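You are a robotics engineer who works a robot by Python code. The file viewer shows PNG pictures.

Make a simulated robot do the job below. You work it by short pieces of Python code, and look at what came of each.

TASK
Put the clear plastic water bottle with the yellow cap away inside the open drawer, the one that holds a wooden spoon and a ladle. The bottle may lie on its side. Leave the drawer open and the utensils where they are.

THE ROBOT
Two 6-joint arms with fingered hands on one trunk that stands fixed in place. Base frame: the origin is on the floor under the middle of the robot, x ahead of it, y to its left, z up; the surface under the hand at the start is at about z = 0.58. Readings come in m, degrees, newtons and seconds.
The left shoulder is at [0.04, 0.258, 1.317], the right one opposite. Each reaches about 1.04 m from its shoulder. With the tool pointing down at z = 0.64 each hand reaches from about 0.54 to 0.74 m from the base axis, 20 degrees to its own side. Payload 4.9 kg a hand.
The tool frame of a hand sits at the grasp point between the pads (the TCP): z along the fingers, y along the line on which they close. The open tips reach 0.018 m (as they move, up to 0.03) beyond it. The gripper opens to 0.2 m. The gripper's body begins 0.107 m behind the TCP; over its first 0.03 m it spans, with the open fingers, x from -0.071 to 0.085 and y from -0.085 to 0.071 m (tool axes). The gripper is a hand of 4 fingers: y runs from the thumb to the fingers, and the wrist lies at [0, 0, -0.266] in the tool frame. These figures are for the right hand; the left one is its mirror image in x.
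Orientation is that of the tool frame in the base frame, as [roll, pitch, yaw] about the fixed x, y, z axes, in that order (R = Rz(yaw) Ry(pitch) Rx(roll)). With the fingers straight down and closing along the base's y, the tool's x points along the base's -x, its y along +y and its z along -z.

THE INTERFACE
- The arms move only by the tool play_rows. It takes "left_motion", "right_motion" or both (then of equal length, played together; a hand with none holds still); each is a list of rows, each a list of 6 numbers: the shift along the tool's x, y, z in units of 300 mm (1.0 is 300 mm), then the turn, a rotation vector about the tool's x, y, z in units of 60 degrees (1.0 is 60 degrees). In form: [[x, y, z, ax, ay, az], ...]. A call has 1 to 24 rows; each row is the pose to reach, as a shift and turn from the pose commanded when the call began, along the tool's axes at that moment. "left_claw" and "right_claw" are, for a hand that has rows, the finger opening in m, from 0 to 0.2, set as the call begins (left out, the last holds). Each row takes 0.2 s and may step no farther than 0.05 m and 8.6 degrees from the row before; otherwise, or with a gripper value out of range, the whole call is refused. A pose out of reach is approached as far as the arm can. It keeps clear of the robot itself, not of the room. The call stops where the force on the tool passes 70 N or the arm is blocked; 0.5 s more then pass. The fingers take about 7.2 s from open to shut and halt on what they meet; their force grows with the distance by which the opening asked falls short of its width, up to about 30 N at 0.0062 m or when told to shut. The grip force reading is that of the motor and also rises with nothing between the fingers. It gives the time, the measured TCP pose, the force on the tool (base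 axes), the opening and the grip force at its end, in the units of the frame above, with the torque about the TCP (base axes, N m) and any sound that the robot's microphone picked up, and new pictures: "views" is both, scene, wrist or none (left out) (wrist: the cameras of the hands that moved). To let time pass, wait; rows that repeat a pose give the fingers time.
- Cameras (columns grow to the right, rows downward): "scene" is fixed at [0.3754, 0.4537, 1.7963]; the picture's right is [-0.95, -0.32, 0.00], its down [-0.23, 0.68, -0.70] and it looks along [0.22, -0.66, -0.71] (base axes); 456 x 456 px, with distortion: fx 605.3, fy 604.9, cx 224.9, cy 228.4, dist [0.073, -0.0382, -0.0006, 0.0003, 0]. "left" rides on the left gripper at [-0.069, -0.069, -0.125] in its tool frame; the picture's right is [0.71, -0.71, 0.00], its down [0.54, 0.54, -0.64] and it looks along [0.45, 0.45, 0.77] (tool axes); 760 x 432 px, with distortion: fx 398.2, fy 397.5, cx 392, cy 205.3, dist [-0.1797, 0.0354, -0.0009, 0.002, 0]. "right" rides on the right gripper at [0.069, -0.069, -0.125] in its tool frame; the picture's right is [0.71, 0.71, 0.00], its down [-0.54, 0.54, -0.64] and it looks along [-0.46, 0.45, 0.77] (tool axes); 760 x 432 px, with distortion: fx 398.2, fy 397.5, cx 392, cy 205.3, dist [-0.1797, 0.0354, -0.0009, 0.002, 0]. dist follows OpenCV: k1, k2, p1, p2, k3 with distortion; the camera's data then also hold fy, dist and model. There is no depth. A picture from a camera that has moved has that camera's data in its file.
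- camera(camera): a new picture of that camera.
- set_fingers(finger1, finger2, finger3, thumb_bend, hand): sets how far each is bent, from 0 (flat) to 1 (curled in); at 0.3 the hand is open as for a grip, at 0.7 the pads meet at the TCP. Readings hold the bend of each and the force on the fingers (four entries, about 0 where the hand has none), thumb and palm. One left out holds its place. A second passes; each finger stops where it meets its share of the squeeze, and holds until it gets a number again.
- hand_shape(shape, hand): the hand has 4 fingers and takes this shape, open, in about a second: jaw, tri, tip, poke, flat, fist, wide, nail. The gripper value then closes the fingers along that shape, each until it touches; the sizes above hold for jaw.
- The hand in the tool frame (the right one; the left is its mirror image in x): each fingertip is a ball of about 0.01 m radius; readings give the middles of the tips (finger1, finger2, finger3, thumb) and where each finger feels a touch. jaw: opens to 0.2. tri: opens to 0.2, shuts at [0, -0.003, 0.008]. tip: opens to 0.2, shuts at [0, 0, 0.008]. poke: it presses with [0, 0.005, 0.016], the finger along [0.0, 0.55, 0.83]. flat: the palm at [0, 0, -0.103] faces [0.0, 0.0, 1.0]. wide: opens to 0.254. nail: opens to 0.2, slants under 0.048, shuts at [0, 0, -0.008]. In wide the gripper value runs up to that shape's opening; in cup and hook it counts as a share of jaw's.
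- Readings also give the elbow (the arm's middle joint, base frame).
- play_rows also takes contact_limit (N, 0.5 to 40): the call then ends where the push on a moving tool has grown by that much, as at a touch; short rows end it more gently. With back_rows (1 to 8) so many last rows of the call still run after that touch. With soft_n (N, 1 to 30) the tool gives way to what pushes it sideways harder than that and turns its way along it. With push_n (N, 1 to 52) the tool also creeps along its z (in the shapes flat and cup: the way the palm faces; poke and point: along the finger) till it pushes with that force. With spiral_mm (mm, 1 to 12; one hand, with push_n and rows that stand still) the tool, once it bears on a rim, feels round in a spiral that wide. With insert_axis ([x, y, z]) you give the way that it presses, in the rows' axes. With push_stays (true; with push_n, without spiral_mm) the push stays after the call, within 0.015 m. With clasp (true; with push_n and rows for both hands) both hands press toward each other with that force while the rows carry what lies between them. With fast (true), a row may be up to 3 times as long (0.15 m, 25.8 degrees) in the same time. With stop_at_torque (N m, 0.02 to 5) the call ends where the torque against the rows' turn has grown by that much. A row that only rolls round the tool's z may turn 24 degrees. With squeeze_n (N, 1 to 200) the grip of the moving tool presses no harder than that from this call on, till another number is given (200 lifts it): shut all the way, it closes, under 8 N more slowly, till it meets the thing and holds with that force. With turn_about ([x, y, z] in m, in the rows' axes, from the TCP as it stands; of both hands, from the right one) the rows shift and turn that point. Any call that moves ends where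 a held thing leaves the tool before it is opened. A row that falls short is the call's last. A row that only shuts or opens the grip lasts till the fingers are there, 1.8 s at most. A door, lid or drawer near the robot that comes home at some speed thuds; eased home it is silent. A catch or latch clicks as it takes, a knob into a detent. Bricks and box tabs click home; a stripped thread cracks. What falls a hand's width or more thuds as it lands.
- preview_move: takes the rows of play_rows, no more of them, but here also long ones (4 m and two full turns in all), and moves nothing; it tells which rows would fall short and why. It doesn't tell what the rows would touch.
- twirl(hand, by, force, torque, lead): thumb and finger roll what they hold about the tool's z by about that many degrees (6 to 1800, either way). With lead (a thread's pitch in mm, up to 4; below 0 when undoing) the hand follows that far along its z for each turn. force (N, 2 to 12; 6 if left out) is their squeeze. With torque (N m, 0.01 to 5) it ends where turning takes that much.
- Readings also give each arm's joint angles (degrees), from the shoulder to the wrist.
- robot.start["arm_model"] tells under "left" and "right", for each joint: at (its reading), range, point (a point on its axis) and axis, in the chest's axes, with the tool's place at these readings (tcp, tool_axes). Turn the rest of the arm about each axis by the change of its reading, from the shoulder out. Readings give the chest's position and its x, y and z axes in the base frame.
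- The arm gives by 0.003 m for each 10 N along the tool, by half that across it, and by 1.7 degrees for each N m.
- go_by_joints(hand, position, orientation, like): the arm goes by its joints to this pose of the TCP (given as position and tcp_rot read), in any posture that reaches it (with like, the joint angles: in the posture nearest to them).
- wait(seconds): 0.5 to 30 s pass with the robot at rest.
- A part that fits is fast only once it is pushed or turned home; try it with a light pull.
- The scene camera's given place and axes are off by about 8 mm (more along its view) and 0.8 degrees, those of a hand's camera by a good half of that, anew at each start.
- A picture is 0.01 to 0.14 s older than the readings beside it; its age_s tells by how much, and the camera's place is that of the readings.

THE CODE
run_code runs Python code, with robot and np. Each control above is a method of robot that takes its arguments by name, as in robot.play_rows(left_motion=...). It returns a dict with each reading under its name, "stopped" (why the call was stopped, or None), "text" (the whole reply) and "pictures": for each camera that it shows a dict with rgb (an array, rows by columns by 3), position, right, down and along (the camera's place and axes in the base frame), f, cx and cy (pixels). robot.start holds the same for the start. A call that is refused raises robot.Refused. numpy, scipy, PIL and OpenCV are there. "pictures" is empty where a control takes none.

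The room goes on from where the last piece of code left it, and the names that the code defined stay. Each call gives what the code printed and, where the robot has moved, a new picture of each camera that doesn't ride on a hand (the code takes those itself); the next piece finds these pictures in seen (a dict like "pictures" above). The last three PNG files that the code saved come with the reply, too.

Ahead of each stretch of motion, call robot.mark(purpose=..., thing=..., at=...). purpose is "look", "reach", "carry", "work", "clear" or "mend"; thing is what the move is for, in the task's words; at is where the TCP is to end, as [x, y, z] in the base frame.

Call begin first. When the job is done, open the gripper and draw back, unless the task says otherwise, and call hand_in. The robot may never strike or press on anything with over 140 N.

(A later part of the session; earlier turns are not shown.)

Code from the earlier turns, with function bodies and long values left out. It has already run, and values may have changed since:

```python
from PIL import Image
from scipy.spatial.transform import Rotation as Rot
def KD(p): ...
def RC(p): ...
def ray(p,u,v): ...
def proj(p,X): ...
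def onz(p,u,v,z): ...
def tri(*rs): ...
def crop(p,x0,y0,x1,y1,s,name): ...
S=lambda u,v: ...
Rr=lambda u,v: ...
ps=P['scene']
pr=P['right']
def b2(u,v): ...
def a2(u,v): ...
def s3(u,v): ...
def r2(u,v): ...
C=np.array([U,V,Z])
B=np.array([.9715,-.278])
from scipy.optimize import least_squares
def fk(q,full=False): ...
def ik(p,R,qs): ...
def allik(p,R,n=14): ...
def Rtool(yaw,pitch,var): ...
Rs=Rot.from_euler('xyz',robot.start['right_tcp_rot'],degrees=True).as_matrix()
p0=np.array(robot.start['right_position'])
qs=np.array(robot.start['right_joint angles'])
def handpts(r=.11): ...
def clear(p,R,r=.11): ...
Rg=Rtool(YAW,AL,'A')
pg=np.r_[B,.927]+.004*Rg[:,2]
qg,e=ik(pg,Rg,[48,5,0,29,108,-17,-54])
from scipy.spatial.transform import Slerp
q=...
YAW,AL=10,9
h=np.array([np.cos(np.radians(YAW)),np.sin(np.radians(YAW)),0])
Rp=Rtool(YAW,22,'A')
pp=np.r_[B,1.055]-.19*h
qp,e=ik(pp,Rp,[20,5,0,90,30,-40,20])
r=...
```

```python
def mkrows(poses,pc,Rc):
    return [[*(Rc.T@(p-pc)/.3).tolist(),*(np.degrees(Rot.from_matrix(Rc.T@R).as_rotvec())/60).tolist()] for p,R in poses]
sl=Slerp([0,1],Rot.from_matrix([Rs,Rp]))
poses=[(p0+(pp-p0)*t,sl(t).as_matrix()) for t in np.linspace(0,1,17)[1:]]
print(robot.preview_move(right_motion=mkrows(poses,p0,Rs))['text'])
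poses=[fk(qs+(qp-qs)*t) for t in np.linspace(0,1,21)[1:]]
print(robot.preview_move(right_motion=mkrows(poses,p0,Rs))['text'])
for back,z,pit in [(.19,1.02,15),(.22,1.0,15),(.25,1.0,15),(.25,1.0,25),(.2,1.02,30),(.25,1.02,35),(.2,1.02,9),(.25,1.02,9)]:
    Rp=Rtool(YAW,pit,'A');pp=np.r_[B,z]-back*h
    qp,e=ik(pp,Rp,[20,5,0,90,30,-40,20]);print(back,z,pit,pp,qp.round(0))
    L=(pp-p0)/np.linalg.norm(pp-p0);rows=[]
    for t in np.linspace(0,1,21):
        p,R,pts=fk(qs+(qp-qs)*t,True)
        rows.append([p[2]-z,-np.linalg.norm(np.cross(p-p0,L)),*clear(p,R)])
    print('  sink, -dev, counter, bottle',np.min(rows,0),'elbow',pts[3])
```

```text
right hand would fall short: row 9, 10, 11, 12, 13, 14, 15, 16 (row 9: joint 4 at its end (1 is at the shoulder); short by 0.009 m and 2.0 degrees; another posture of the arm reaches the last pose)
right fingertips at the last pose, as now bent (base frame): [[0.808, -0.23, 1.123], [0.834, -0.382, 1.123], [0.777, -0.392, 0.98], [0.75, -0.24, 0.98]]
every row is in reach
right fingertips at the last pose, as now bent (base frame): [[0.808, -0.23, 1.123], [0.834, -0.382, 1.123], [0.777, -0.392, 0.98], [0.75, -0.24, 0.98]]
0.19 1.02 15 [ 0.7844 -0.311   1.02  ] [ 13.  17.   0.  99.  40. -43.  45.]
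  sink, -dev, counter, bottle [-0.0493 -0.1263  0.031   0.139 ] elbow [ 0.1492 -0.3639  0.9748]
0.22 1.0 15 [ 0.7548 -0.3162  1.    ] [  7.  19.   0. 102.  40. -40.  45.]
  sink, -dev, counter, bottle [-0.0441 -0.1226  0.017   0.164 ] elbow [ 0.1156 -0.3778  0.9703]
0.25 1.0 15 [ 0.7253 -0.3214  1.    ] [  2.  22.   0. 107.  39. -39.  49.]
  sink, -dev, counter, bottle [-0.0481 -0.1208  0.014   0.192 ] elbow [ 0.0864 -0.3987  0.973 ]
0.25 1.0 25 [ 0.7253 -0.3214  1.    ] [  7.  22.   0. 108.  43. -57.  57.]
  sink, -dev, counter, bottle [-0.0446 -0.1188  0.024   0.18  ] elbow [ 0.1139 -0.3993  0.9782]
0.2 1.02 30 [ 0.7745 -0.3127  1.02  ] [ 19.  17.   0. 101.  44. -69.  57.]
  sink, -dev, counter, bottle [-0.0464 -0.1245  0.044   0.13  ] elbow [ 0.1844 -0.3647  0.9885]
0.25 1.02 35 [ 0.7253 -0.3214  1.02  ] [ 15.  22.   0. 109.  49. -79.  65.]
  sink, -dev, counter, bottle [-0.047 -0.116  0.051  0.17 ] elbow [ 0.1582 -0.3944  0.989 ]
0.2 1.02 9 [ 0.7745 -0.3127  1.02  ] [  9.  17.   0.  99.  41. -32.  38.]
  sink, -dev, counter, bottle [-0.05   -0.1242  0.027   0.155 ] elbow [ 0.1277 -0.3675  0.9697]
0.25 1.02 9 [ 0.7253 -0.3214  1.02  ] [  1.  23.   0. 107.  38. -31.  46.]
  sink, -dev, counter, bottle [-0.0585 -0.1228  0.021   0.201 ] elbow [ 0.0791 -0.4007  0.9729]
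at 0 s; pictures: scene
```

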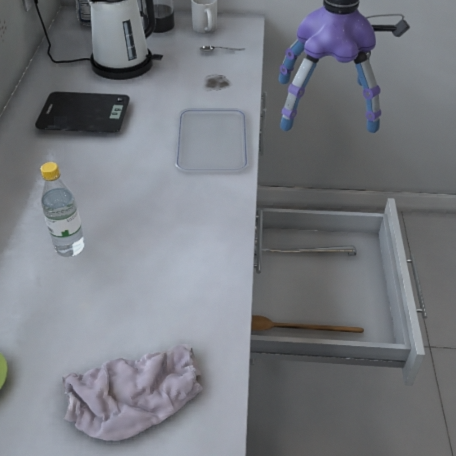

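```python
Rp=Rtool(YAW,17,'A');pp=np.r_[B,.985]-.13*h
qp,e=ik(pp,Rp,[20,5,0,90,30,-40,20]);print(pp,qp,e)
def ease(n,a=.2):
    t=np.linspace(0,1,n+1)[1:];v=1/(1-a)
    return np.where(t<a,v*t*t/(2*a),np.where(t>1-a,1-v*(1-t)**2/(2*a),v*(t-a/2)))
def steps(poses,pc,Rc):
    L=[(pc,Rc)]+list(poses)
    return max(np.linalg.norm(a[0]-b[0]) for a,b in zip(L,L[1:])),max(np.degrees(Rot.from_matrix(a[1].T@b[1]).magnitude()) for a,b in zip(L,L[1:]))
poses=[]
for t in ease(22):
    q=qs+(qp-qs)*t;q[0]+=8*4*t*(1-t);q[5]-=8*4*t*(1-t)
    p,R,pts=fk(q,True);poses.append((p,R));print(q.round(0),p,clear(p,R))
print(steps(poses,p0,Rs))
rows1=mkrows(poses,p0,Rs)
print(robot.preview_move(right_motion=rows1)['text'])
```

```text
[ 0.8435 -0.3006  0.985 ] [ 21.1142  11.3714   0.      84.3416  40.4366 -39.9051  36.0083] 3.7559854885369527e-16
[ -9. 118.   0.  99. 143. -91. -25.] [ 0.4932 -0.5606  1.1396] (np.float64(0.284), np.float64(0.424))
[ -8. 116.   0.  99. 141. -90. -24.] [ 0.4987 -0.5667  1.139 ] (np.float64(0.285), np.float64(0.42))
[ -6. 112.   0.  98. 138. -90. -22.] [ 0.508  -0.5761  1.1375] (np.float64(0.287), np.float64(0.414))
[ -3. 107.   0.  98. 133. -89. -19.] [ 0.5217 -0.5875  1.1339] (np.float64(0.289), np.float64(0.405))
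[ -0. 101.   0.  97. 127. -87. -15.] [ 0.5398 -0.5985  1.1275] (np.float64(0.285), np.float64(0.395))
[  2.  95.   0.  96. 121. -85. -12.] [ 0.5596 -0.6061  1.1191] (np.float64(0.263), np.float64(0.384))
[  5.  89.   0.  95. 115. -83.  -8.] [ 0.5807 -0.6098  1.1092] (np.float64(0.242), np.float64(0.372))
[  8.  83.   0.  94. 110. -81.  -5.] [ 0.6031 -0.6094  1.0981] (np.float64(0.22), np.float64(0.36))
[ 10.  77.   0.  93. 104. -79.  -1.] [ 0.6265 -0.6048  1.0862] (np.float64(0.189), np.float64(0.346))
[ 12.  71.   0.  93.  98. -76.   2.] [ 0.6507 -0.596   1.0738] (np.float64(0.159), np.float64(0.331))
[ 14.  65.   0.  92.  92. -73.   5.] [ 0.6753 -0.5829  1.0612] (np.float64(0.132), np.float64(0.314))
[ 15.  59.   0.  91.  86. -70.   9.] [ 0.6999 -0.5656  1.0487] (np.float64(0.112), np.float64(0.292))
[ 17.  53.   0.  90.  80. -67.  12.] [ 0.7241 -0.544   1.0367] (np.float64(0.096), np.float64(0.254))
[ 18.  47.   0.  89.  74. -64.  16.] [ 0.7475 -0.5183  1.0253] (np.float64(0.082), np.float64(0.216))
[ 19.  41.   0.  88.  69. -60.  19.] [ 0.7695 -0.4887  1.0148] (np.float64(0.071), np.float64(0.178))
[ 20.  34.   0.  88.  63. -56.  23.] [ 0.7898 -0.4554  1.0055] (np.float64(0.062), np.float64(0.143))
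[ 21.  28.   0.  87.  57. -52.  26.] [ 0.8078 -0.4186  0.9976] (np.float64(0.056), np.float64(0.112))
[ 21.  22.   0.  86.  51. -48.  30.] [ 0.823  -0.3795  0.9914] (np.float64(0.053), np.float64(0.09))
[ 21.  18.   0.  85.  46. -45.  32.] [ 0.8333 -0.3459  0.9877] (np.float64(0.054), np.float64(0.08))
[ 21.  14.   0.  85.  43. -42.  34.] [ 0.8394 -0.321   0.9859] (np.float64(0.055), np.float64(0.079))
[ 21.  12.   0.  84.  41. -40.  36.] [ 0.8425 -0.3057  0.9852] (np.float64(0.057), np.float64(0.081))
[ 21.  11.   0.  84.  40. -40.  36.] [ 0.8435 -0.3006  0.985 ] (np.float64(0.057), np.float64(0.082))
(np.float64(0.04240020596458447), np.float64(7.073117402276515))
every row is in reach
right fingertips at the last pose, as now bent (base frame): [[0.861, -0.221, 1.056], [0.887, -0.373, 1.056], [0.843, -0.381, 0.909], [0.816, -0.228, 0.908]]
at 0 s; pictures: scene
```

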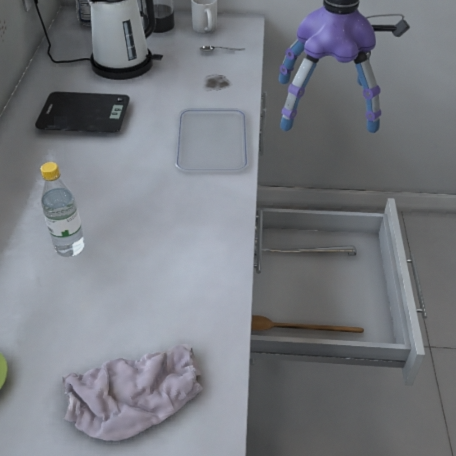

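```python
robot.mark(purpose='reach',thing='clear plastic water bottle with the yellow cap',at=pp.round(3).tolist())
r=robot.play_rows(right_motion=rows1,right_claw=0.16)
print(r['text'])
w1=snap('w1.png') if 'snap' in globals() else None
def show(r):
    print('stopped',r['stopped'],'t',r['time'])
    for k,v in r.items():
        if k.startswith('right') or 'sound' in k: print(k,v)
def pose(r): return np.array(r['right_position']),Rot.from_euler('xyz',r['right_tcp_rot'],degrees=True).as_matrix()
def snap(name,c='right',s=2):
    p=robot.camera(camera=c)['pictures'][c];im=Image.fromarray(p['rgb']);im.resize((im.width*s,im.height*s),Image.LANCZOS).save(name);return p
w1=snap('w1.png');print({k:v for k,v in w1.items() if k!='rgb'})
s1=snap('s1.png','scene',3)
```

```text
time: 3.1
left_position: [0.4429, 0.4065, 1.1405]
left_tcp_rot: [180.0, 0.1, -179.9]
left_contact_force: [-0.1, 0.2, 0.1]
left_ft_torque: [0.01, -0.01, -0.01]
left_grip_width: 0.2001
left_finger_force: 0.0
left_shape: jaw
left_bend: [0.3, 0.3, 0.3, 0.3]
left_finger forces: [0.0, 0.1, 0.1, 0.1, 0.1, 0.1]
left_fingertips: [[-0.1099, 0.0004, 0.0084], [0.0007, 0.1095, 0.008], [0.1097, 0.0003, 0.0081], [0.0001, -0.1098, 0.0081]]
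left_joint angles: [-6.4, 132.0, 0.0, 120.7, -76.4, 75.8, -86.4]
left_elbow: [0.101, 0.5342, 1.5614]
right_position: [0.6998, -0.5683, 1.0476]
right_tcp_rot: [133.4, 0.2, 99.8]
right_contact_force: [0.2, -0.1, -0.2]
right_ft_torque: [-0.04, 0.0, 0.01]
right_grip_width: 0.1555
right_finger_force: 0.0
right_shape: jaw
right_bend: [0.38, 0.38, 0.38, 0.39]
right_finger forces: [0.1, 0.1, 0.0, 0.1, 0.1, 0.0]
right_fingertips: [[0.0901, 0.0004, 0.0079], [-0.0001, 0.0903, 0.008], [-0.0901, -0.0009, 0.008], [0.0003, -0.0909, 0.0078]]
right_joint angles: [15.1, 59.0, 0.0, 90.9, 85.9, -69.9, 9.1]
right_elbow: [0.1227, -0.5775, 1.1395]
right hand out of reach, approached as far as the arm can: row 13 (row 13: joint 4 at its end (1 is at the shoulder); short by 0.035 m and 7.0 degrees)
right joints allow a turn about the tool's z of: [210.0, -130.0]
chest position: [-0.0009, 0.0011, 1.3166]
chest axes: [[1.0, 0.0, 0.0001], [0.0, 1.0, 0.0], [-0.0001, 0.0, 1.0]]
{'position': array([ 0.5506, -0.5238,  1.084 ]), 'right': array([0.3587, 0.7812, 0.5109]), 'down': array([-0.003 , -0.5463,  0.8375]), 'along': array([ 0.9334, -0.302 , -0.1937]), 'f': 398.2, 'cx': 392.0, 'cy': 205.3, 'fy': 397.5, 'dist': array([-0.1797,  0.0354, -0.0009,  0.002 ,  0.    ]), 'model': 'radial', 'age_s': 0.038}
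at 3 s; pictures: scene, w1.png, s1.png
```

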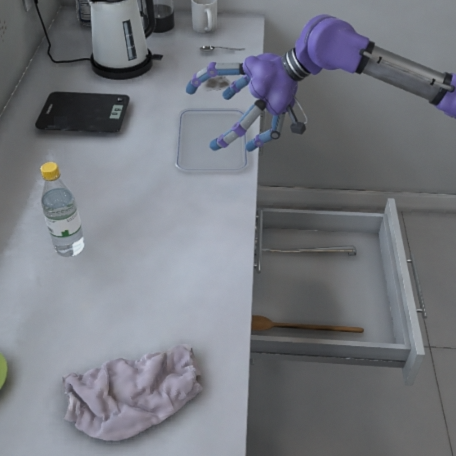

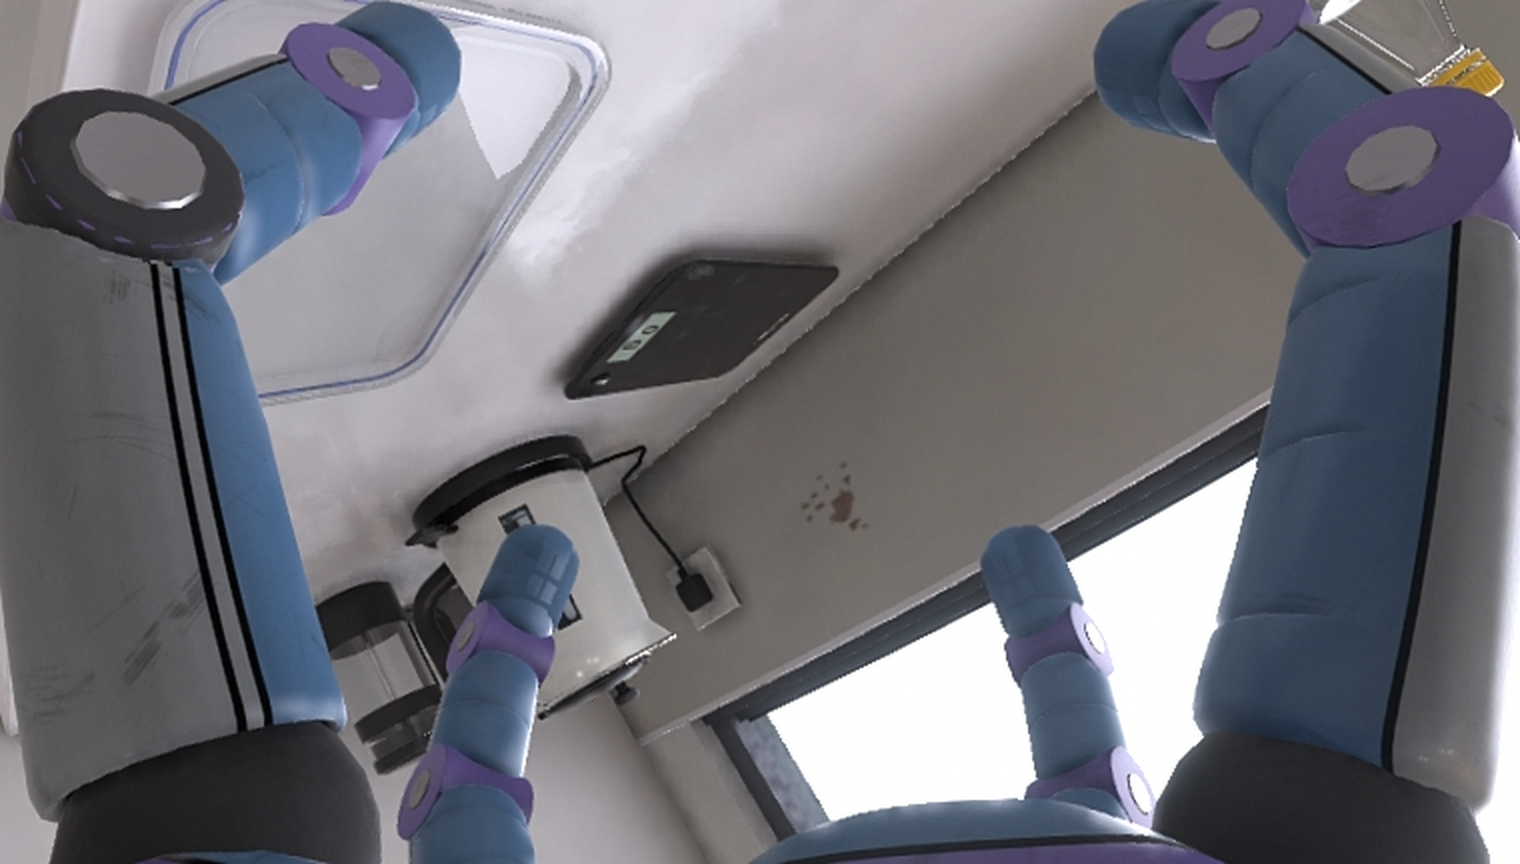

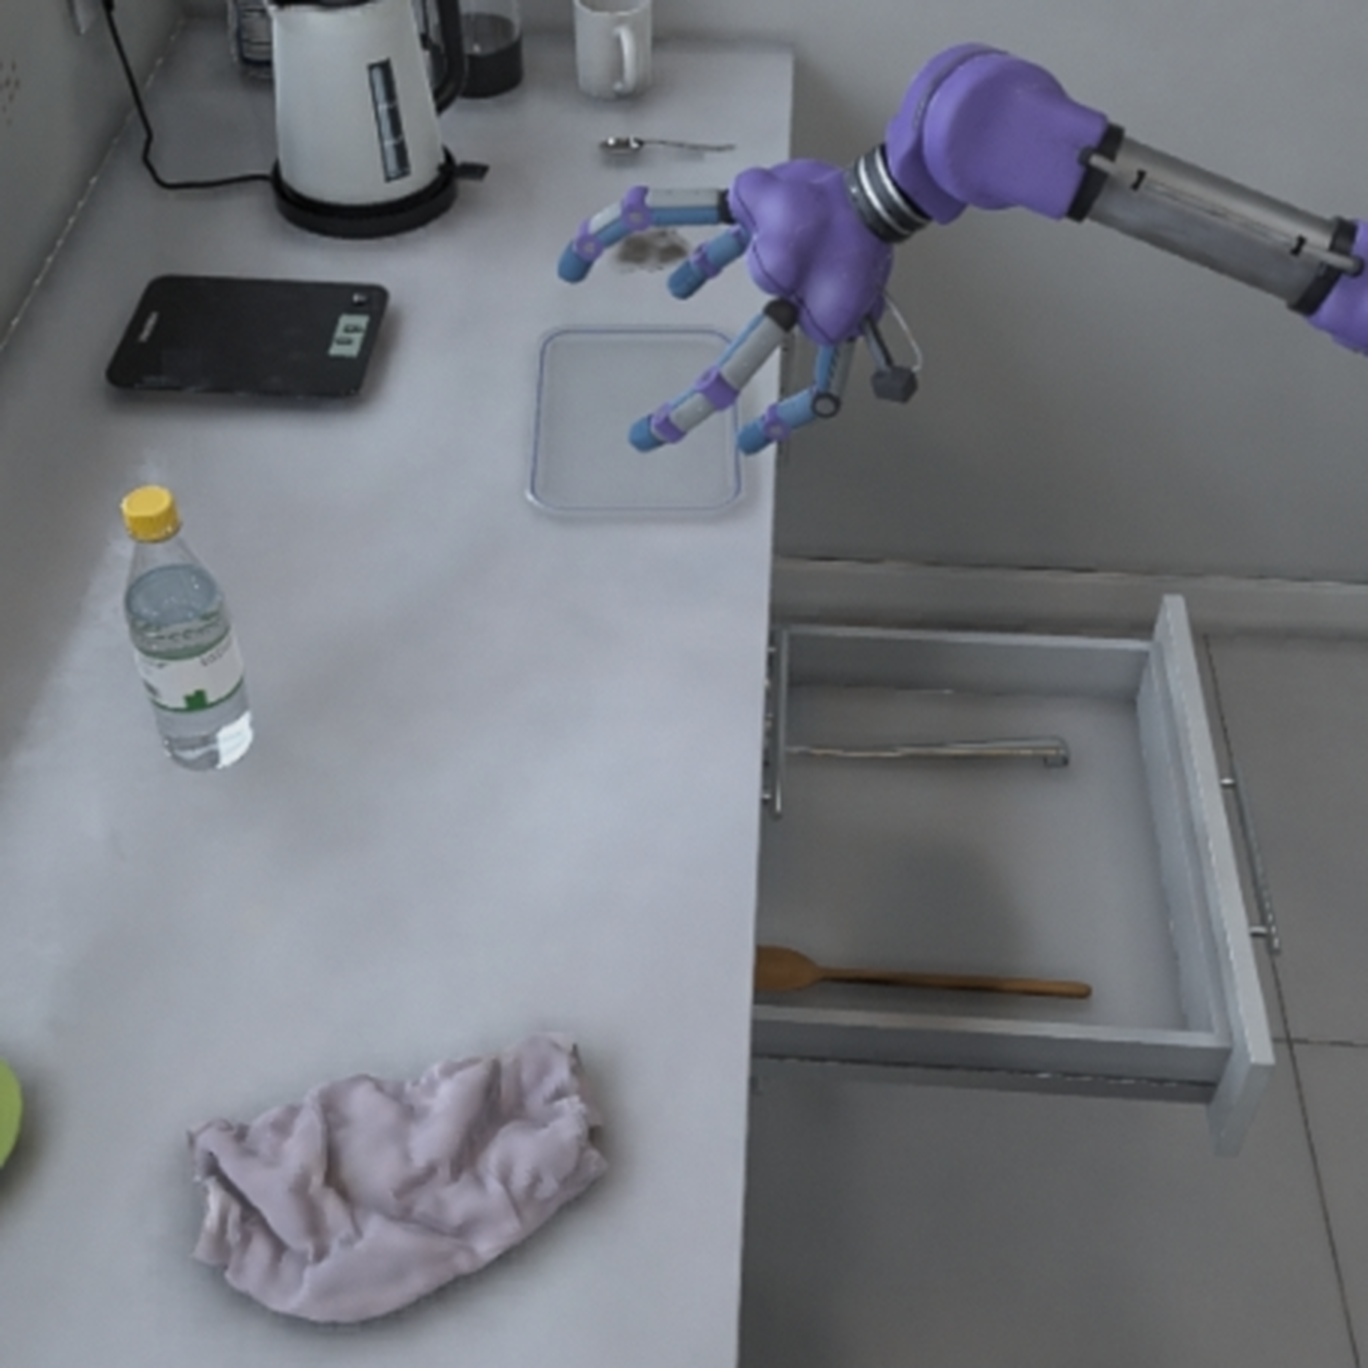

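```python
import re,ast
pm,Rm=pose(r);print(pm,poses[11][0],np.degrees(Rot.from_matrix(Rm.T@poses[11][1]).magnitude()))
t=robot.preview_move(right_motion=[[0]*6])['text'];print(t)
print(pm+np.array(r['right_fingertips'])@Rm.T)
qn=np.array(r['right_joint angles']);print(fk(qn)[0])
pc,Rc=pm,Rm
def bez(Ps,t):
    Ps=[np.array(p,float) for p in Ps]
    while len(Ps)>1: Ps=[a+(b-a)*t for a,b in zip(Ps,Ps[1:])]
    return Ps[0]
sl=Slerp([0,1],Rot.from_matrix([Rc,Rp]))
poses2=[(bez([pc,[.76,-.50,1.025],pp-.05*h+[0,0,.02],pp],t),sl(min(t,1)).as_matrix()) for t in ease(13)]
q=qn
for p,R in poses2:
    q,e=ik(p,R,q);print(q.round(0),round(e,4),p,clear(p,R,.09))
print(steps(poses2,pc,Rc))
rows2=mkrows(poses2,pc,Rc)
print(robot.preview_move(right_motion=rows2)['text'])
```

```text
[ 0.6998 -0.5683  1.0476] [ 0.6999 -0.5656  1.0487] 0.3538591142666398
every row is in reach
right fingertips at the last pose, as now bent (base frame): [[0.691, -0.479, 1.042], [0.767, -0.557, 1.108], [0.722, -0.656, 1.044], [0.645, -0.579, 0.978]]
[[ 0.6904 -0.4785  1.0421]
 [ 0.7666 -0.5566  1.1077]
 [ 0.7203 -0.6562  1.0418]
 [ 0.6438 -0.5779  0.9762]]
[ 0.6995 -0.5674  1.0476]
[ 16.  58.   0.  91.  85. -70.  10.] 0.0 [ 0.7031 -0.5644  1.0463] (np.float64(0.124), np.float64(0.296))
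[ 16.  55.   0.  91.  83. -69.  11.] 0.0 [ 0.7127 -0.5513  1.0426] (np.float64(0.119), np.float64(0.279))
[ 17.  51.   0.  91.  80. -68.  15.] 0.0 [ 0.7274 -0.5263  1.0367] (np.float64(0.112), np.float64(0.25))
[ 18.  46.   0.  92.  75. -67.  19.] 0.0 [ 0.7422 -0.4957  1.0305] (np.float64(0.104), np.float64(0.219))
[ 18.  41.   0.  93.  70. -65.  23.] 0.0 [ 0.756  -0.4626  1.0243] (np.float64(0.098), np.float64(0.19))
[ 19.  35.   0.  93.  65. -63.  26.] 0.0 [ 0.7693 -0.4288  1.0183] (np.float64(0.092), np.float64(0.163))
[ 19.  30.   0.  93.  59. -60.  29.] 0.0 [ 0.7821 -0.3958  1.0124] (np.float64(0.087), np.float64(0.141))
[ 19.  24.   0.  93.  54. -57.  31.] 0.0 [ 0.7948 -0.3653  1.0065] (np.float64(0.082), np.float64(0.123))
[ 19.  20.   0.  91.  49. -53.  33.] 0.0 [ 0.8074 -0.3388  1.0006] (np.float64(0.078), np.float64(0.11))
[ 20.  16.   0.  89.  45. -49.  35.] 0.0 [ 0.8204 -0.3181  0.9948] (np.float64(0.075), np.float64(0.095))
[ 20.  13.   0.  87.  42. -44.  36.] 0.0 [ 0.8328 -0.3054  0.9894] (np.float64(0.072), np.float64(0.084))
[ 21.  12.   0.  85.  41. -41.  36.] 0.0 [ 0.8408 -0.3012  0.9861] (np.float64(0.071), np.float64(0.079))
[ 21.  11.   0.  84.  40. -40.  36.] 0.0 [ 0.8435 -0.3006  0.985 ] (np.float64(0.07), np.float64(0.078))
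(np.float64(0.036837082641695475), np.float64(4.989158227491328))
every row is in reach
right fingertips at the last pose, as now bent (base frame): [[0.859, -0.233, 1.043], [0.881, -0.359, 1.044], [0.844, -0.366, 0.922], [0.822, -0.24, 0.922]]
at 3 s; pictures: scene
```

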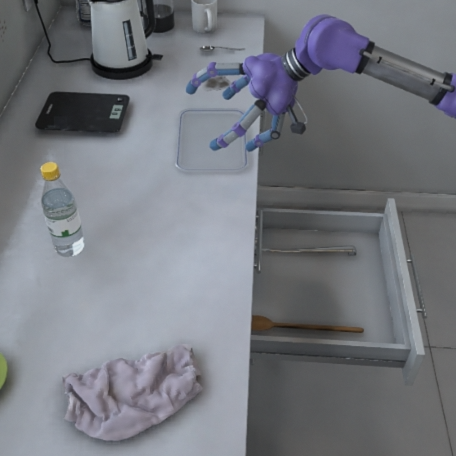

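```python
r=robot.play_rows(right_motion=rows2)
print('\n'.join(l for l in r['text'].split('\n') if not l.startswith('left')))
w2=snap('w2.png');print({k:v for k,v in w2.items() if k!='rgb'})
s2=snap('s2.png','scene',3)
```

```text
time: 6.1
right_position: [0.8438, -0.3017, 0.985]
right_tcp_rot: [113.4, -42.1, 83.7]
right_contact_force: [0.8, 0.5, -1.0]
right_ft_torque: [0.01, 0.0, 0.0]
right_grip_width: 0.1555
right_finger_force: 0.1
right_shape: jaw
right_bend: [0.38, 0.38, 0.38, 0.39]
right_finger forces: [0.0, 0.1, 0.0, 0.0, 0.1, 0.0]
right_fingertips: [[0.0901, 0.0004, 0.0079], [-0.0001, 0.0903, 0.008], [-0.0901, -0.0009, 0.008], [0.0003, -0.0909, 0.0078]]
right_joint angles: [21.0, 11.2, 0.0, 84.5, 39.8, -40.1, 36.1]
right_elbow: [0.2018, -0.3337, 0.9867]
right joints allow a turn about the tool's z of: [130.0, -210.0]
chest position: [-0.0007, 0.0011, 1.3166]
chest axes: [[1.0, 0.0, -0.0001], [0.0, 1.0, 0.0], [0.0001, 0.0, 1.0]]
{'position': array([ 0.709 , -0.2242,  1.0229]), 'right': array([0.2889, 0.0585, 0.9556]), 'down': array([-0.4733, -0.8589,  0.1956]), 'along': array([ 0.8322, -0.5088, -0.2204]), 'f': 398.2, 'cx': 392.0, 'cy': 205.3, 'fy': 397.5, 'dist': array([-0.1797,  0.0354, -0.0009,  0.002 ,  0.    ]), 'model': 'radial', 'age_s': 0.052}
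at 6 s; pictures: scene, w2.png, s2.png
```

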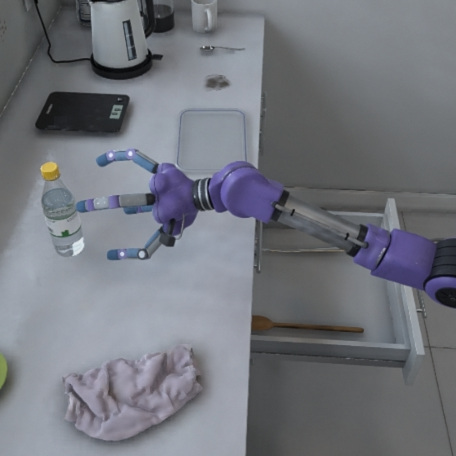

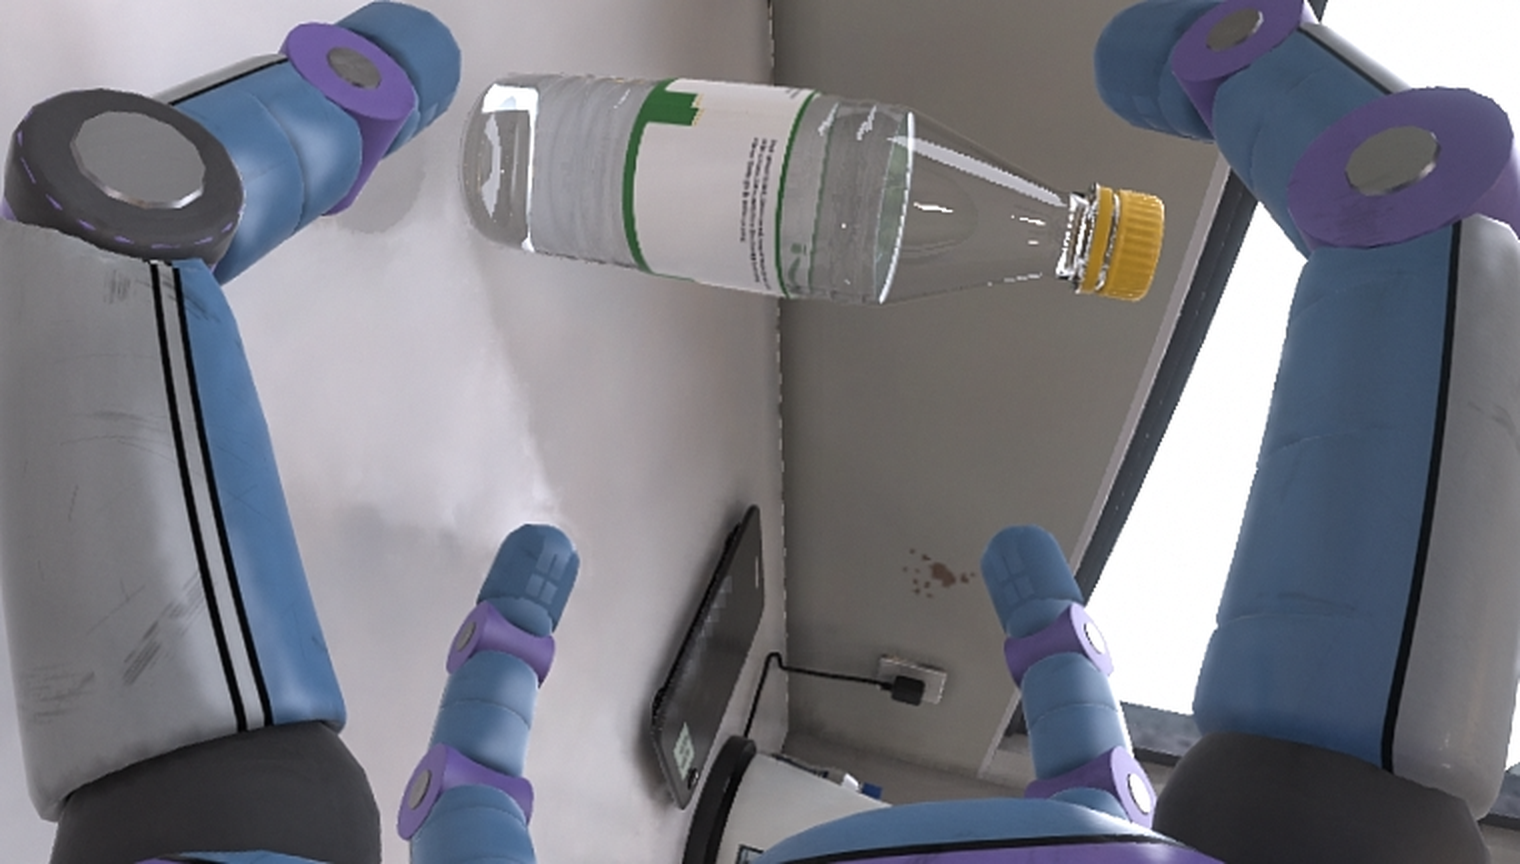

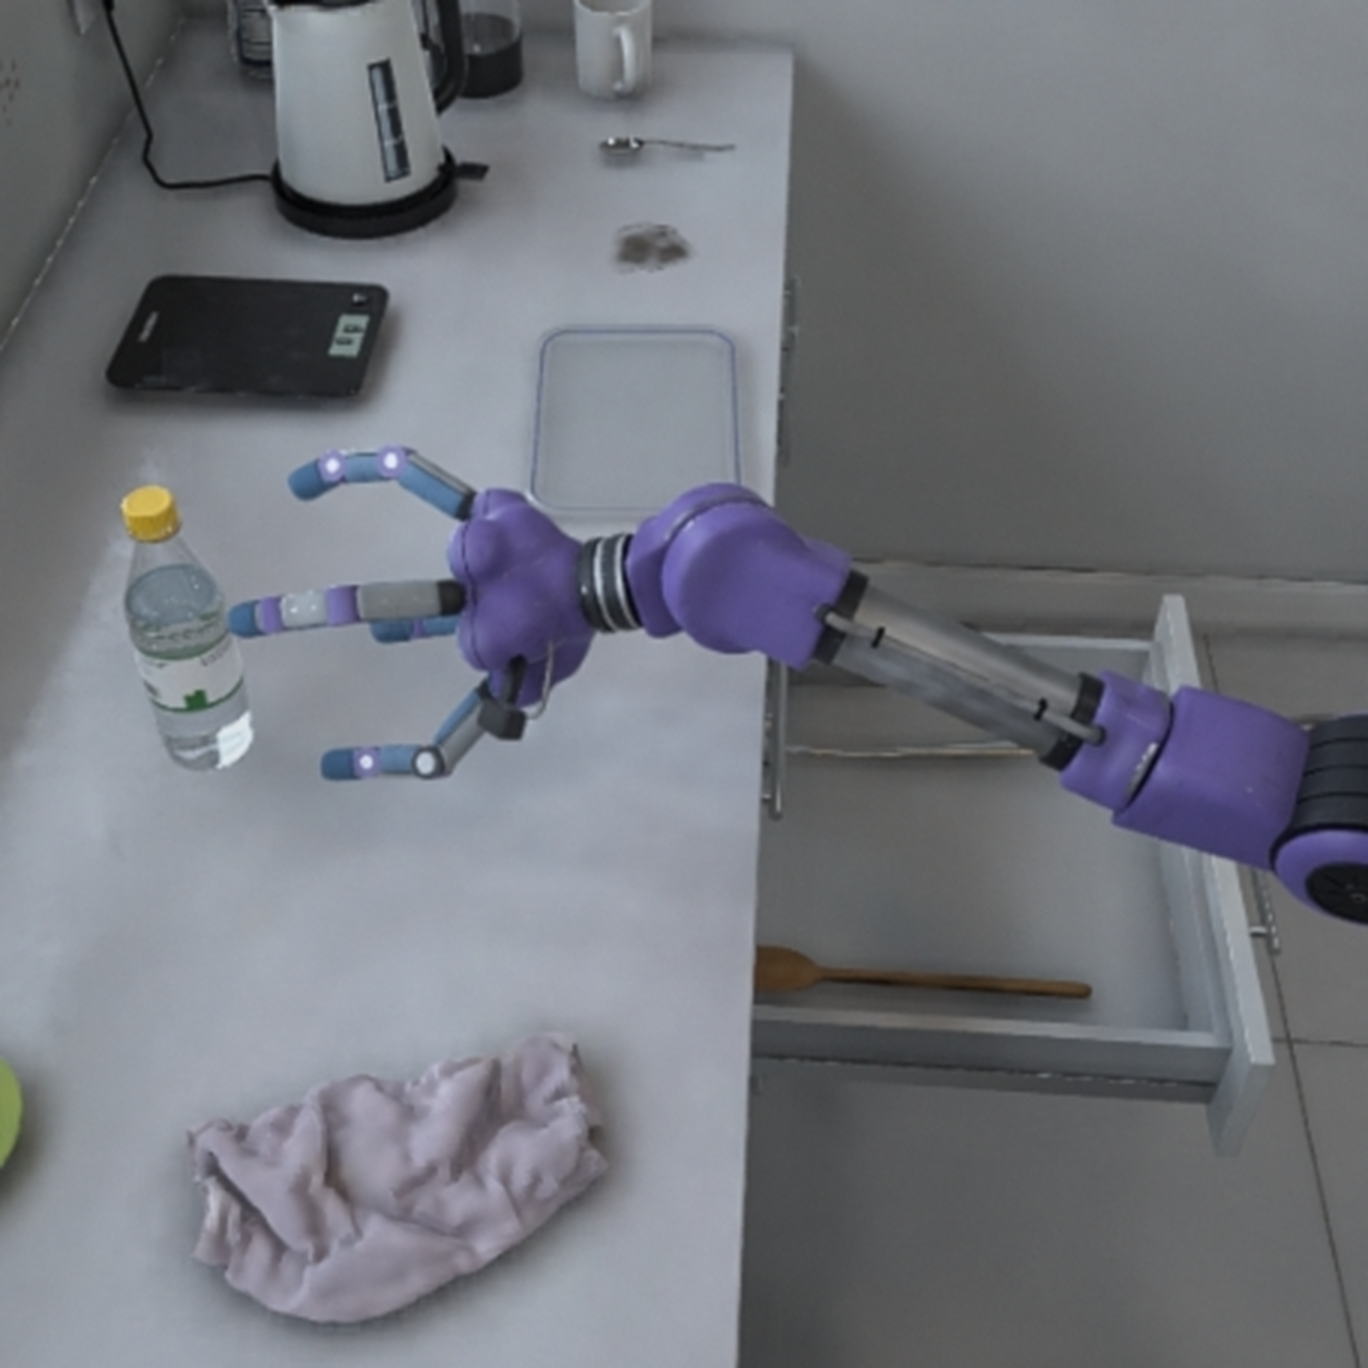

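```python
r2_=r
def tips(r):
    p,R=pose(r);return p+np.array(r['right_fingertips'])@R.T
T0=tips(robot.start);T1=pm+np.array(r['right_fingertips'])@Rm.T;T2=tips(r)
for T in (T0,T1,T2): print((proj(ps,T)+.5)*3-.5)
print((proj(w2,T2)+.5)*2-.5);print((proj(pr,T0)+.5)*2-.5)
print((proj(w2,[[*B,.84],[*B,.983],[*B,1.063]])+.5)*2-.5)
crop(s2,30,140,170,280,8,'a.png')
crop(w2,220,20,600,170,4,'b.png')
```

```text
[[1141.2663  379.6423]
 [ 888.1448  373.1327]
 [ 882.9347  238.0982]
 [1115.7523  241.8806]]
[[673.5062 430.1687]
 [604.4348 264.7658]
 [711.8966 282.7678]
 [777.3559 435.7117]]
[[280.7574 608.6911]
 [338.9183 476.2123]
 [414.898  618.5621]
 [366.3668 752.1777]]
[[1152.173    67.7695]
 [1017.7498  557.8522]
 [ 536.2706  555.0734]
 [ 398.6671   64.8721]]
[[1250.2485  -12.6779]
 [1061.4032  576.9562]
 [ 512.9866  576.2775]
 [ 318.9163  -17.1398]]
[[ 514.7686  110.2285]
 [ 890.4342  148.8841]
 [1139.5891  187.0667]]
at 6 s; pictures: a.png, b.png
```

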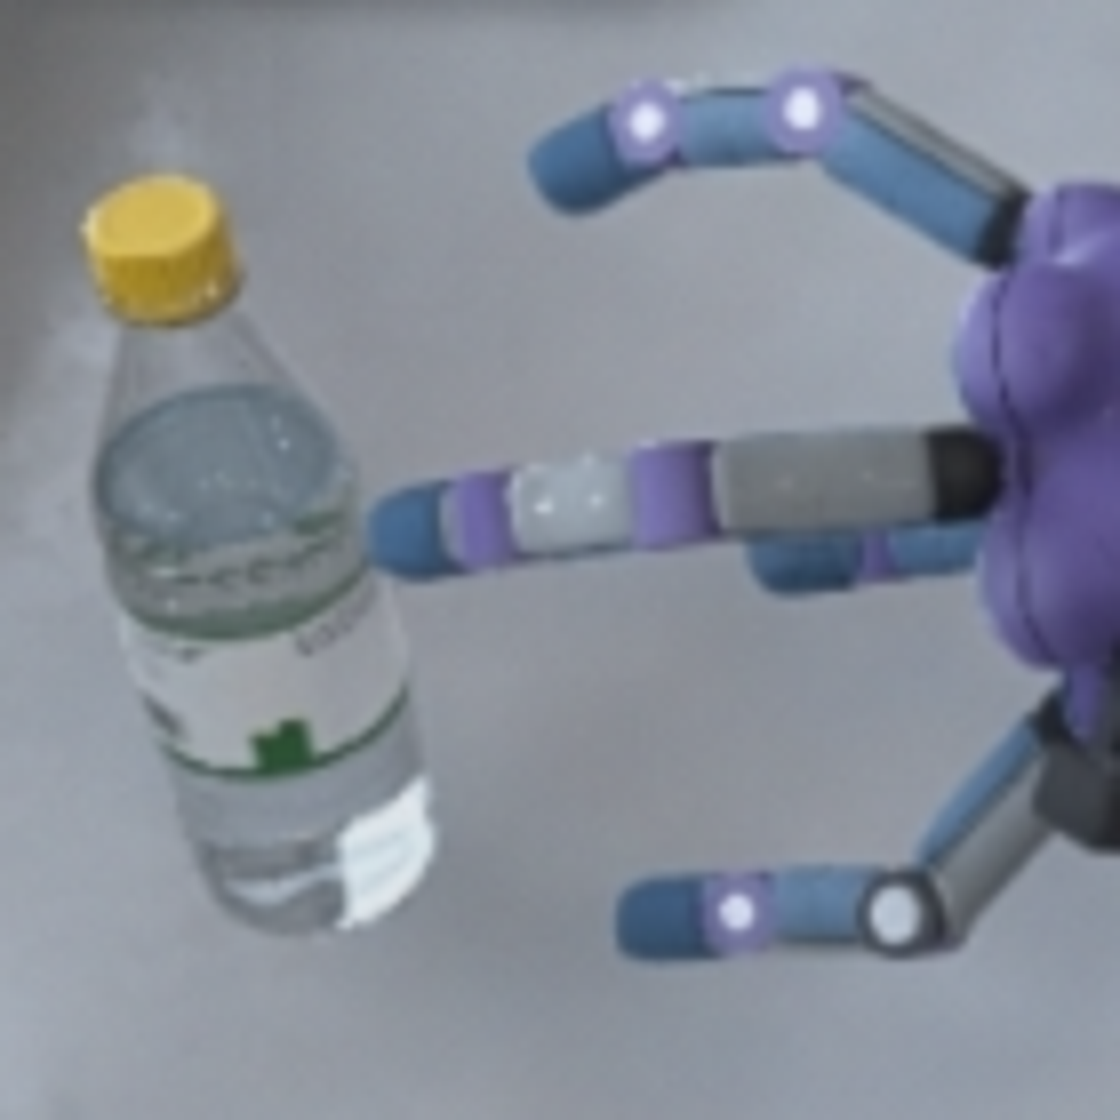

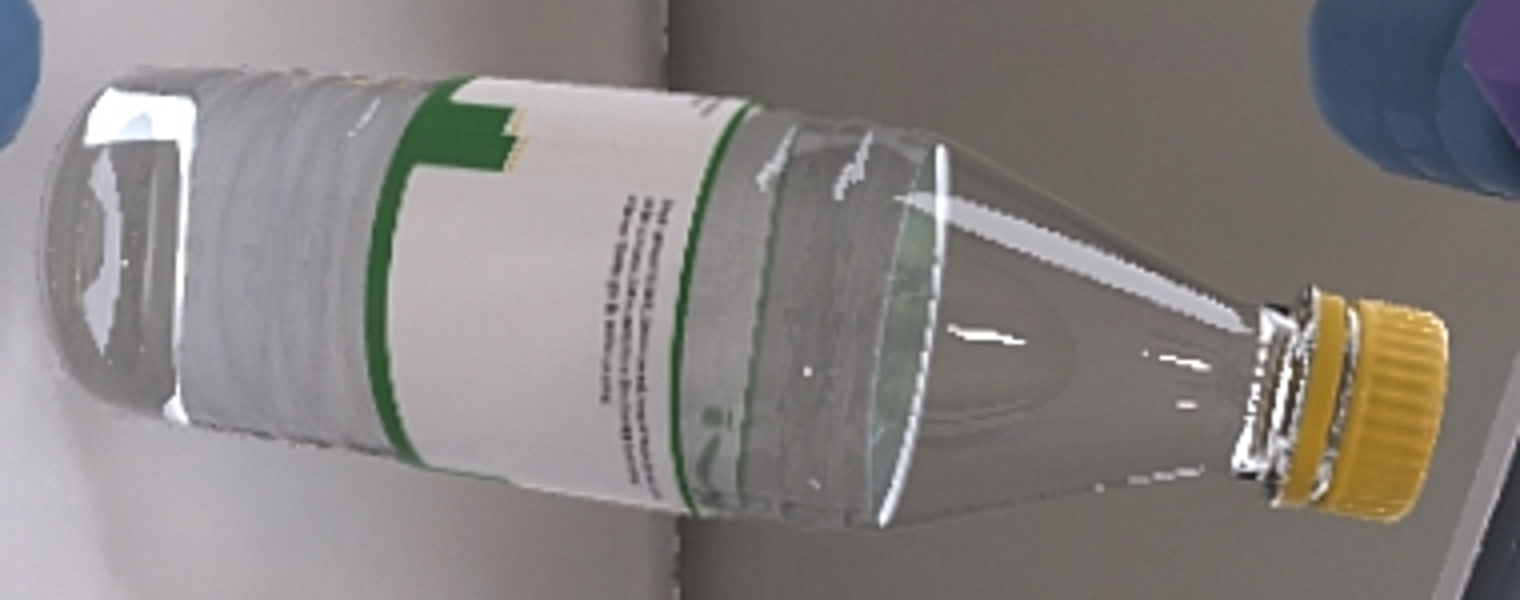

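```python
def c8(u,v): return (30+(u+.5)/8-.5,140+(v+.5)/8-.5)
def b4(u,v): return (220+(u+.5)/4-.5,20+(v+.5)/4-.5)
def c9(u,v): return (420+(u+.5)/9-.5,290+(v+.5)/9-.5)
def corr(p,x):
    R=RC(p);R2=R@Rot.from_rotvec(x[:3]).as_matrix();q=dict(p)
    q['position']=np.array(p['position'])+R@x[3:6];q['right'],q['down'],q['along']=R2.T;return q
CAM={'s':ps,'0':pr,'1':w1,'2':w2}
nom=lambda rr:np.array([[rr,0,.008],[0,rr,.008],[-rr,0,.008],[0,-rr,.008]])
p2,R2=pose(r2_)
T0=p0+nom(.11)@Rs.T;T1=pm+nom(.09)@Rm.T;T2=p2+nom(.09)@R2.T
known=[('s',T0[0],s3(1120,380),.7),('s',T0[1],s3(859,374),.7),('s',T0[2],s3(852,236),.7),
('s',T1[0],s3(646,434),.7),('s',T1[1],s3(574,265),.7),('s',T1[2],s3(683,283),.7),('s',T1[3],s3(752,438),.7),
('s',T2[0],c8(415,532),.7),('s',T2[1],c8(573,170),.7),('s',T2[2],c8(790,556),.7),('s',T2[3],c8(657,918),.7),
('2',T2[0],r2(1153,61),3),('2',T2[1],r2(1019,561),2),('2',T2[2],r2(541,560),2),('2',T2[3],r2(401,61),3),
('0',T0[1],r2(1059,592),2),('0',T0[2],r2(503,592),2)]
LM={'btn':[('s',s3(360,298)),('0',r2(366,629)),('1',r2(601,380)),('2',r2(692,776))],
'cap':[('s',a2(292,168)),('2',b4(1425,415))],
'water':[('s',a2(375,485)),('0',c9(540,905)),('2',b4(908,335))],
'stain':[('1',r2(843,505)),('2',r2(943,573))],
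'plug':[('1',r2(694,593)),('2',r2(908,689))],
'disp':[('s',s3(348,335)),('1',r2(640,337)),('2',r2(684,747))],
'ha':[('s',b2(125,180)),('0',r2(637,157))],'hb':[('s',b2(112,550)),('0',r2(928,162))],
'neck':[('s',b2(200,868)),('0',r2(943,42))],
'lid':[('s',s3(540,503)),('0',r2(606,481)),('1',r2(592,50))]}
names=list(LM)
X0=np.array([tri(*[ray(CAM[c],*uv) for c,uv in LM[n]])[0] for n in names])
def cams(x): return {k:corr(v,x[:6] if k=='s' else x[6:12]) for k,v in CAM.items()}
def res(x):
    cs=cams(x);o=[x[:3]/.012,x[3:6]/.008,x[6:9]/.007,x[9:12]/.004]
    for c,X,uv,s in known:o.append((proj(cs[c],X)[0]-uv)/s)
    for n,X in zip(names,x[12:].reshape(-1,3)):
        for c,uv in LM[n]:o.append((proj(cs[c],X)[0]-uv)/(.7 if c=='s' else 1.3))
    return np.concatenate(o)
sol=least_squares(res,np.r_[np.zeros(12),X0.ravel()],loss='soft_l1',x_scale=.01);xs=sol.x
print(np.degrees(xs[:3]),xs[3:6],np.degrees(xs[6:9]),xs[9:12]);print(sol.fun.round(1))
for n,X in zip(names,xs[12:].reshape(-1,3)):print(n,X,C@X)
cs=cams(xs)
B=(xs[15:17]+xs[18:20])/2;print(B)
for n,uv in [('base l',(130,70)),('base r',(110,400)),('lab0 l',(470,78)),('lab0 r',(420,465)),('lab1 l',(760,104)),('lab1 r',(700,515)),('w l',(940,142)),('w r',(882,527))]:
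    o,d=ray(cs['2'],*b4(*uv));t=((B-o[:2])@d[:2])/(d[:2]@d[:2]);X=o+t*d;print(n,X,np.linalg.norm(X[:2]-B))
o,d=ray(cs['2'],*b4(38,250));t=((B-o[:2])@d[:2])/(d[:2]@d[:2])-.027/np.linalg.norm(d[:2]);print('base front',o+t*d)
```

```text
[0.188  0.4418 0.6459] [ 0.0076 -0.0006  0.0167] [0.3645 0.0041 0.0544] [0.0004 0.0004 0.0028]
[ 0.3  0.6  0.9  1.  -0.1  2.1  0.9  0.   0.1  0.1  0.1  0.7 -0.3 -0.4
  0.5  0.1  0.8  0.  -0.3  0.1 -0.2  1.2 -0.3  0.4 -0.9 -0.1  0.4  0.3
  0.3  0.4 -0.4 -0.9 -0.  -0.7  0.2  0.2  0.1  0.4 -1.7  0.6 -1.3  0.9
  2.  -1.9  0.4 -1.7  0.1 -0.2 -0.6  0.1  0.4 -0.8 -0.1  0.1 -0.2  0.3
  0.1  0.2  0.1 -0.8 -0.1 -1.1  0.1 -0.4  0.2  0.2 -0.3 -0.   0.1  0.1
 -0.1 -0.  -0.3 -0.7  0.3 -0.5 -0.6  0.5  0.2  0.2 -0.1  0.3 -0.1 -0.
  0.  -0.1  0.5  0.2 -0.2  0.8 -0.1  0.4  1.2 -2.1  0.1  1.9]
btn [ 1.0694 -0.8015  0.8699] [ 0.8255 -1.051   0.8699]
cap [ 0.9501 -0.2904  1.0669] [ 0.8426 -0.5264  1.0669]
water [ 0.9502 -0.2906  0.9894] [ 0.8426 -0.5266  0.9894]
stain [ 1.3788 -0.7874  1.0313] [ 1.128  -1.1175  1.0313]
plug [ 1.4193 -1.0246  1.0222] [ 1.1057 -1.357   1.0222]
disp [ 1.0588 -0.7506  0.8673] [ 0.8284 -0.999   0.8673]
ha [ 0.6242 -0.6268  0.7468] [ 0.4407 -0.767   0.7468]
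hb [ 0.5761 -0.4332  0.7441] [ 0.4444 -0.5675  0.7441]
neck [ 0.5273 -0.4135  0.588 ] [ 0.4023 -0.5359  0.588 ]
lid [ 0.8233 -0.6011  0.8521] [ 0.6397 -0.7937  0.8521]
[ 0.9502 -0.2905]
base l [ 0.9544 -0.2617  0.8502] 0.029061820867536656
base r [ 0.9394 -0.3173  0.8511] 0.028911050226236683
lab0 l [ 0.9544 -0.2596  0.9149] 0.03116820210407722
lab0 r [ 0.9379 -0.3201  0.9134] 0.03208263520892663
lab1 l [ 0.9544 -0.2596  0.9625] 0.031193734411531764
lab1 r [ 0.9375 -0.3207  0.962 ] 0.0328160189857529
w l [ 0.9544 -0.2621  0.9902] 0.02862990794997409
w r [ 0.9389 -0.3182  0.9906] 0.029954018534784466
base front [ 0.9232 -0.2866  0.8517]
at 6 s; pictures: none, as the robot has not moved
```

```python
AL=6
def say(r): print('\n'.join(l for l in r['text'].split('\n') if not l.startswith(('left','chest'))))
pc,Rc=pose(r)
Rg=Rtool(YAW,AL,'A');pg=np.r_[B,.936]-.001*Rg[:,2]
sl=Slerp([0,1],Rot.from_matrix([Rc,Rg]))
poses3=[(bez([pc,pg-.05*h+[0,0,.012],pg],t),sl(min(t,1)).as_matrix()) for t in ease(12,.3)]
q=np.array(r['right_joint angles'])
for p,R in poses3:
    q,e=ik(p,R,q);print(q.round(0),round(e,4),p,clear(p,R,.08))
rows3=mkrows(poses3,pc,Rc)
t=robot.preview_move(right_motion=rows3)['text'];print(t)
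if t.startswith('every row'):
    robot.mark(purpose='reach',thing='clear plastic water bottle with the yellow cap',at=pg.round(3).tolist())
    r=robot.play_rows(right_motion=rows3,right_claw=0.14);say(r)
    w3=snap('w3.png');s3_=snap('s3.png','scene',3)
```

```text
[ 21.  11.   0.  84.  40. -40.  35.] 0.0 [ 0.8457 -0.3016  0.9838] (np.float64(0.075), np.float64(0.05))
[ 22.  11.   0.  82.  41. -38.  33.] 0.0 [ 0.8512 -0.3014  0.9802] (np.float64(0.071), np.float64(0.047))
[ 23.  11.   0.  79.  42. -35.  30.] 0.0 [ 0.8604 -0.3009  0.9746] (np.float64(0.065), np.float64(0.04))
[ 25.  10.   0.  75.  45. -31.  25.] 0.0 [ 0.8727 -0.3     0.9674] (np.float64(0.057), np.float64(0.033))
[ 26.   9.   0.  71.  48. -28.  18.] 0.0 [ 0.8856 -0.299   0.9605] (np.float64(0.05), np.float64(0.026))
[ 28.   9.   0.  66.  53. -24.  11.] 0.0 [ 0.8982 -0.2977  0.9543] (np.float64(0.043), np.float64(0.02))
[ 31.   8.   0.  61.  61. -21.   1.] 0.0 [ 0.9107 -0.2963  0.9489] (np.float64(0.037), np.float64(0.016))
[ 33.   8.   0.  56.  71. -19. -12.] 0.0 [ 0.9229 -0.2948  0.9441] (np.float64(0.031), np.float64(0.013))
[ 36.   7.   0.  50.  85. -17. -27.] 0.0 [ 0.9344 -0.2931  0.9402] (np.float64(0.027), np.float64(0.012))
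[ 38.   7.   0.  46.  97. -17. -39.] 0.0 [ 0.9427 -0.2918  0.9378] (np.float64(0.024), np.float64(0.012))
[ 39.   7.   0.  43. 104. -17. -47.] 0.0 [ 0.9476 -0.2909  0.9365] (np.float64(0.022), np.float64(0.011))
[ 40.   7.   0.  42. 107. -17. -50.] 0.0 [ 0.9492 -0.2906  0.9361] (np.float64(0.022), np.float64(0.011))
every row is in reach
right fingertips at the last pose, as now bent (base frame): [[0.952, -0.224, 0.999], [0.975, -0.35, 0.998], [0.962, -0.351, 0.872], [0.939, -0.226, 0.872]]
time: 8.8
right_position: [0.9489, -0.2881, 0.9363]
right_tcp_rot: [98.7, -45.0, 94.0]
right_contact_force: [-0.3, 0.0, 0.0]
right_ft_torque: [-0.01, 0.03, -0.03]
right_grip_width: 0.1387
right_finger_force: 0.1
right_shape: jaw
right_bend: [0.42, 0.42, 0.42, 0.43]
right_finger forces: [0.0, 0.1, 0.1, 0.0, 0.0, 0.0]
right_fingertips: [[0.0785, 0.0005, 0.0074], [0.0003, 0.0788, 0.0089], [-0.0792, -0.0007, 0.0084], [-0.0005, -0.0801, 0.008]]
right_joint angles: [39.5, 6.5, 0.0, 42.4, 105.4, -17.4, -48.0]
right_elbow: [0.3021, -0.2992, 1.053]
right joints allow a turn about the tool's z of: [220.0, -120.0]
at 9 s; pictures: scene, w3.png, s3.png
```

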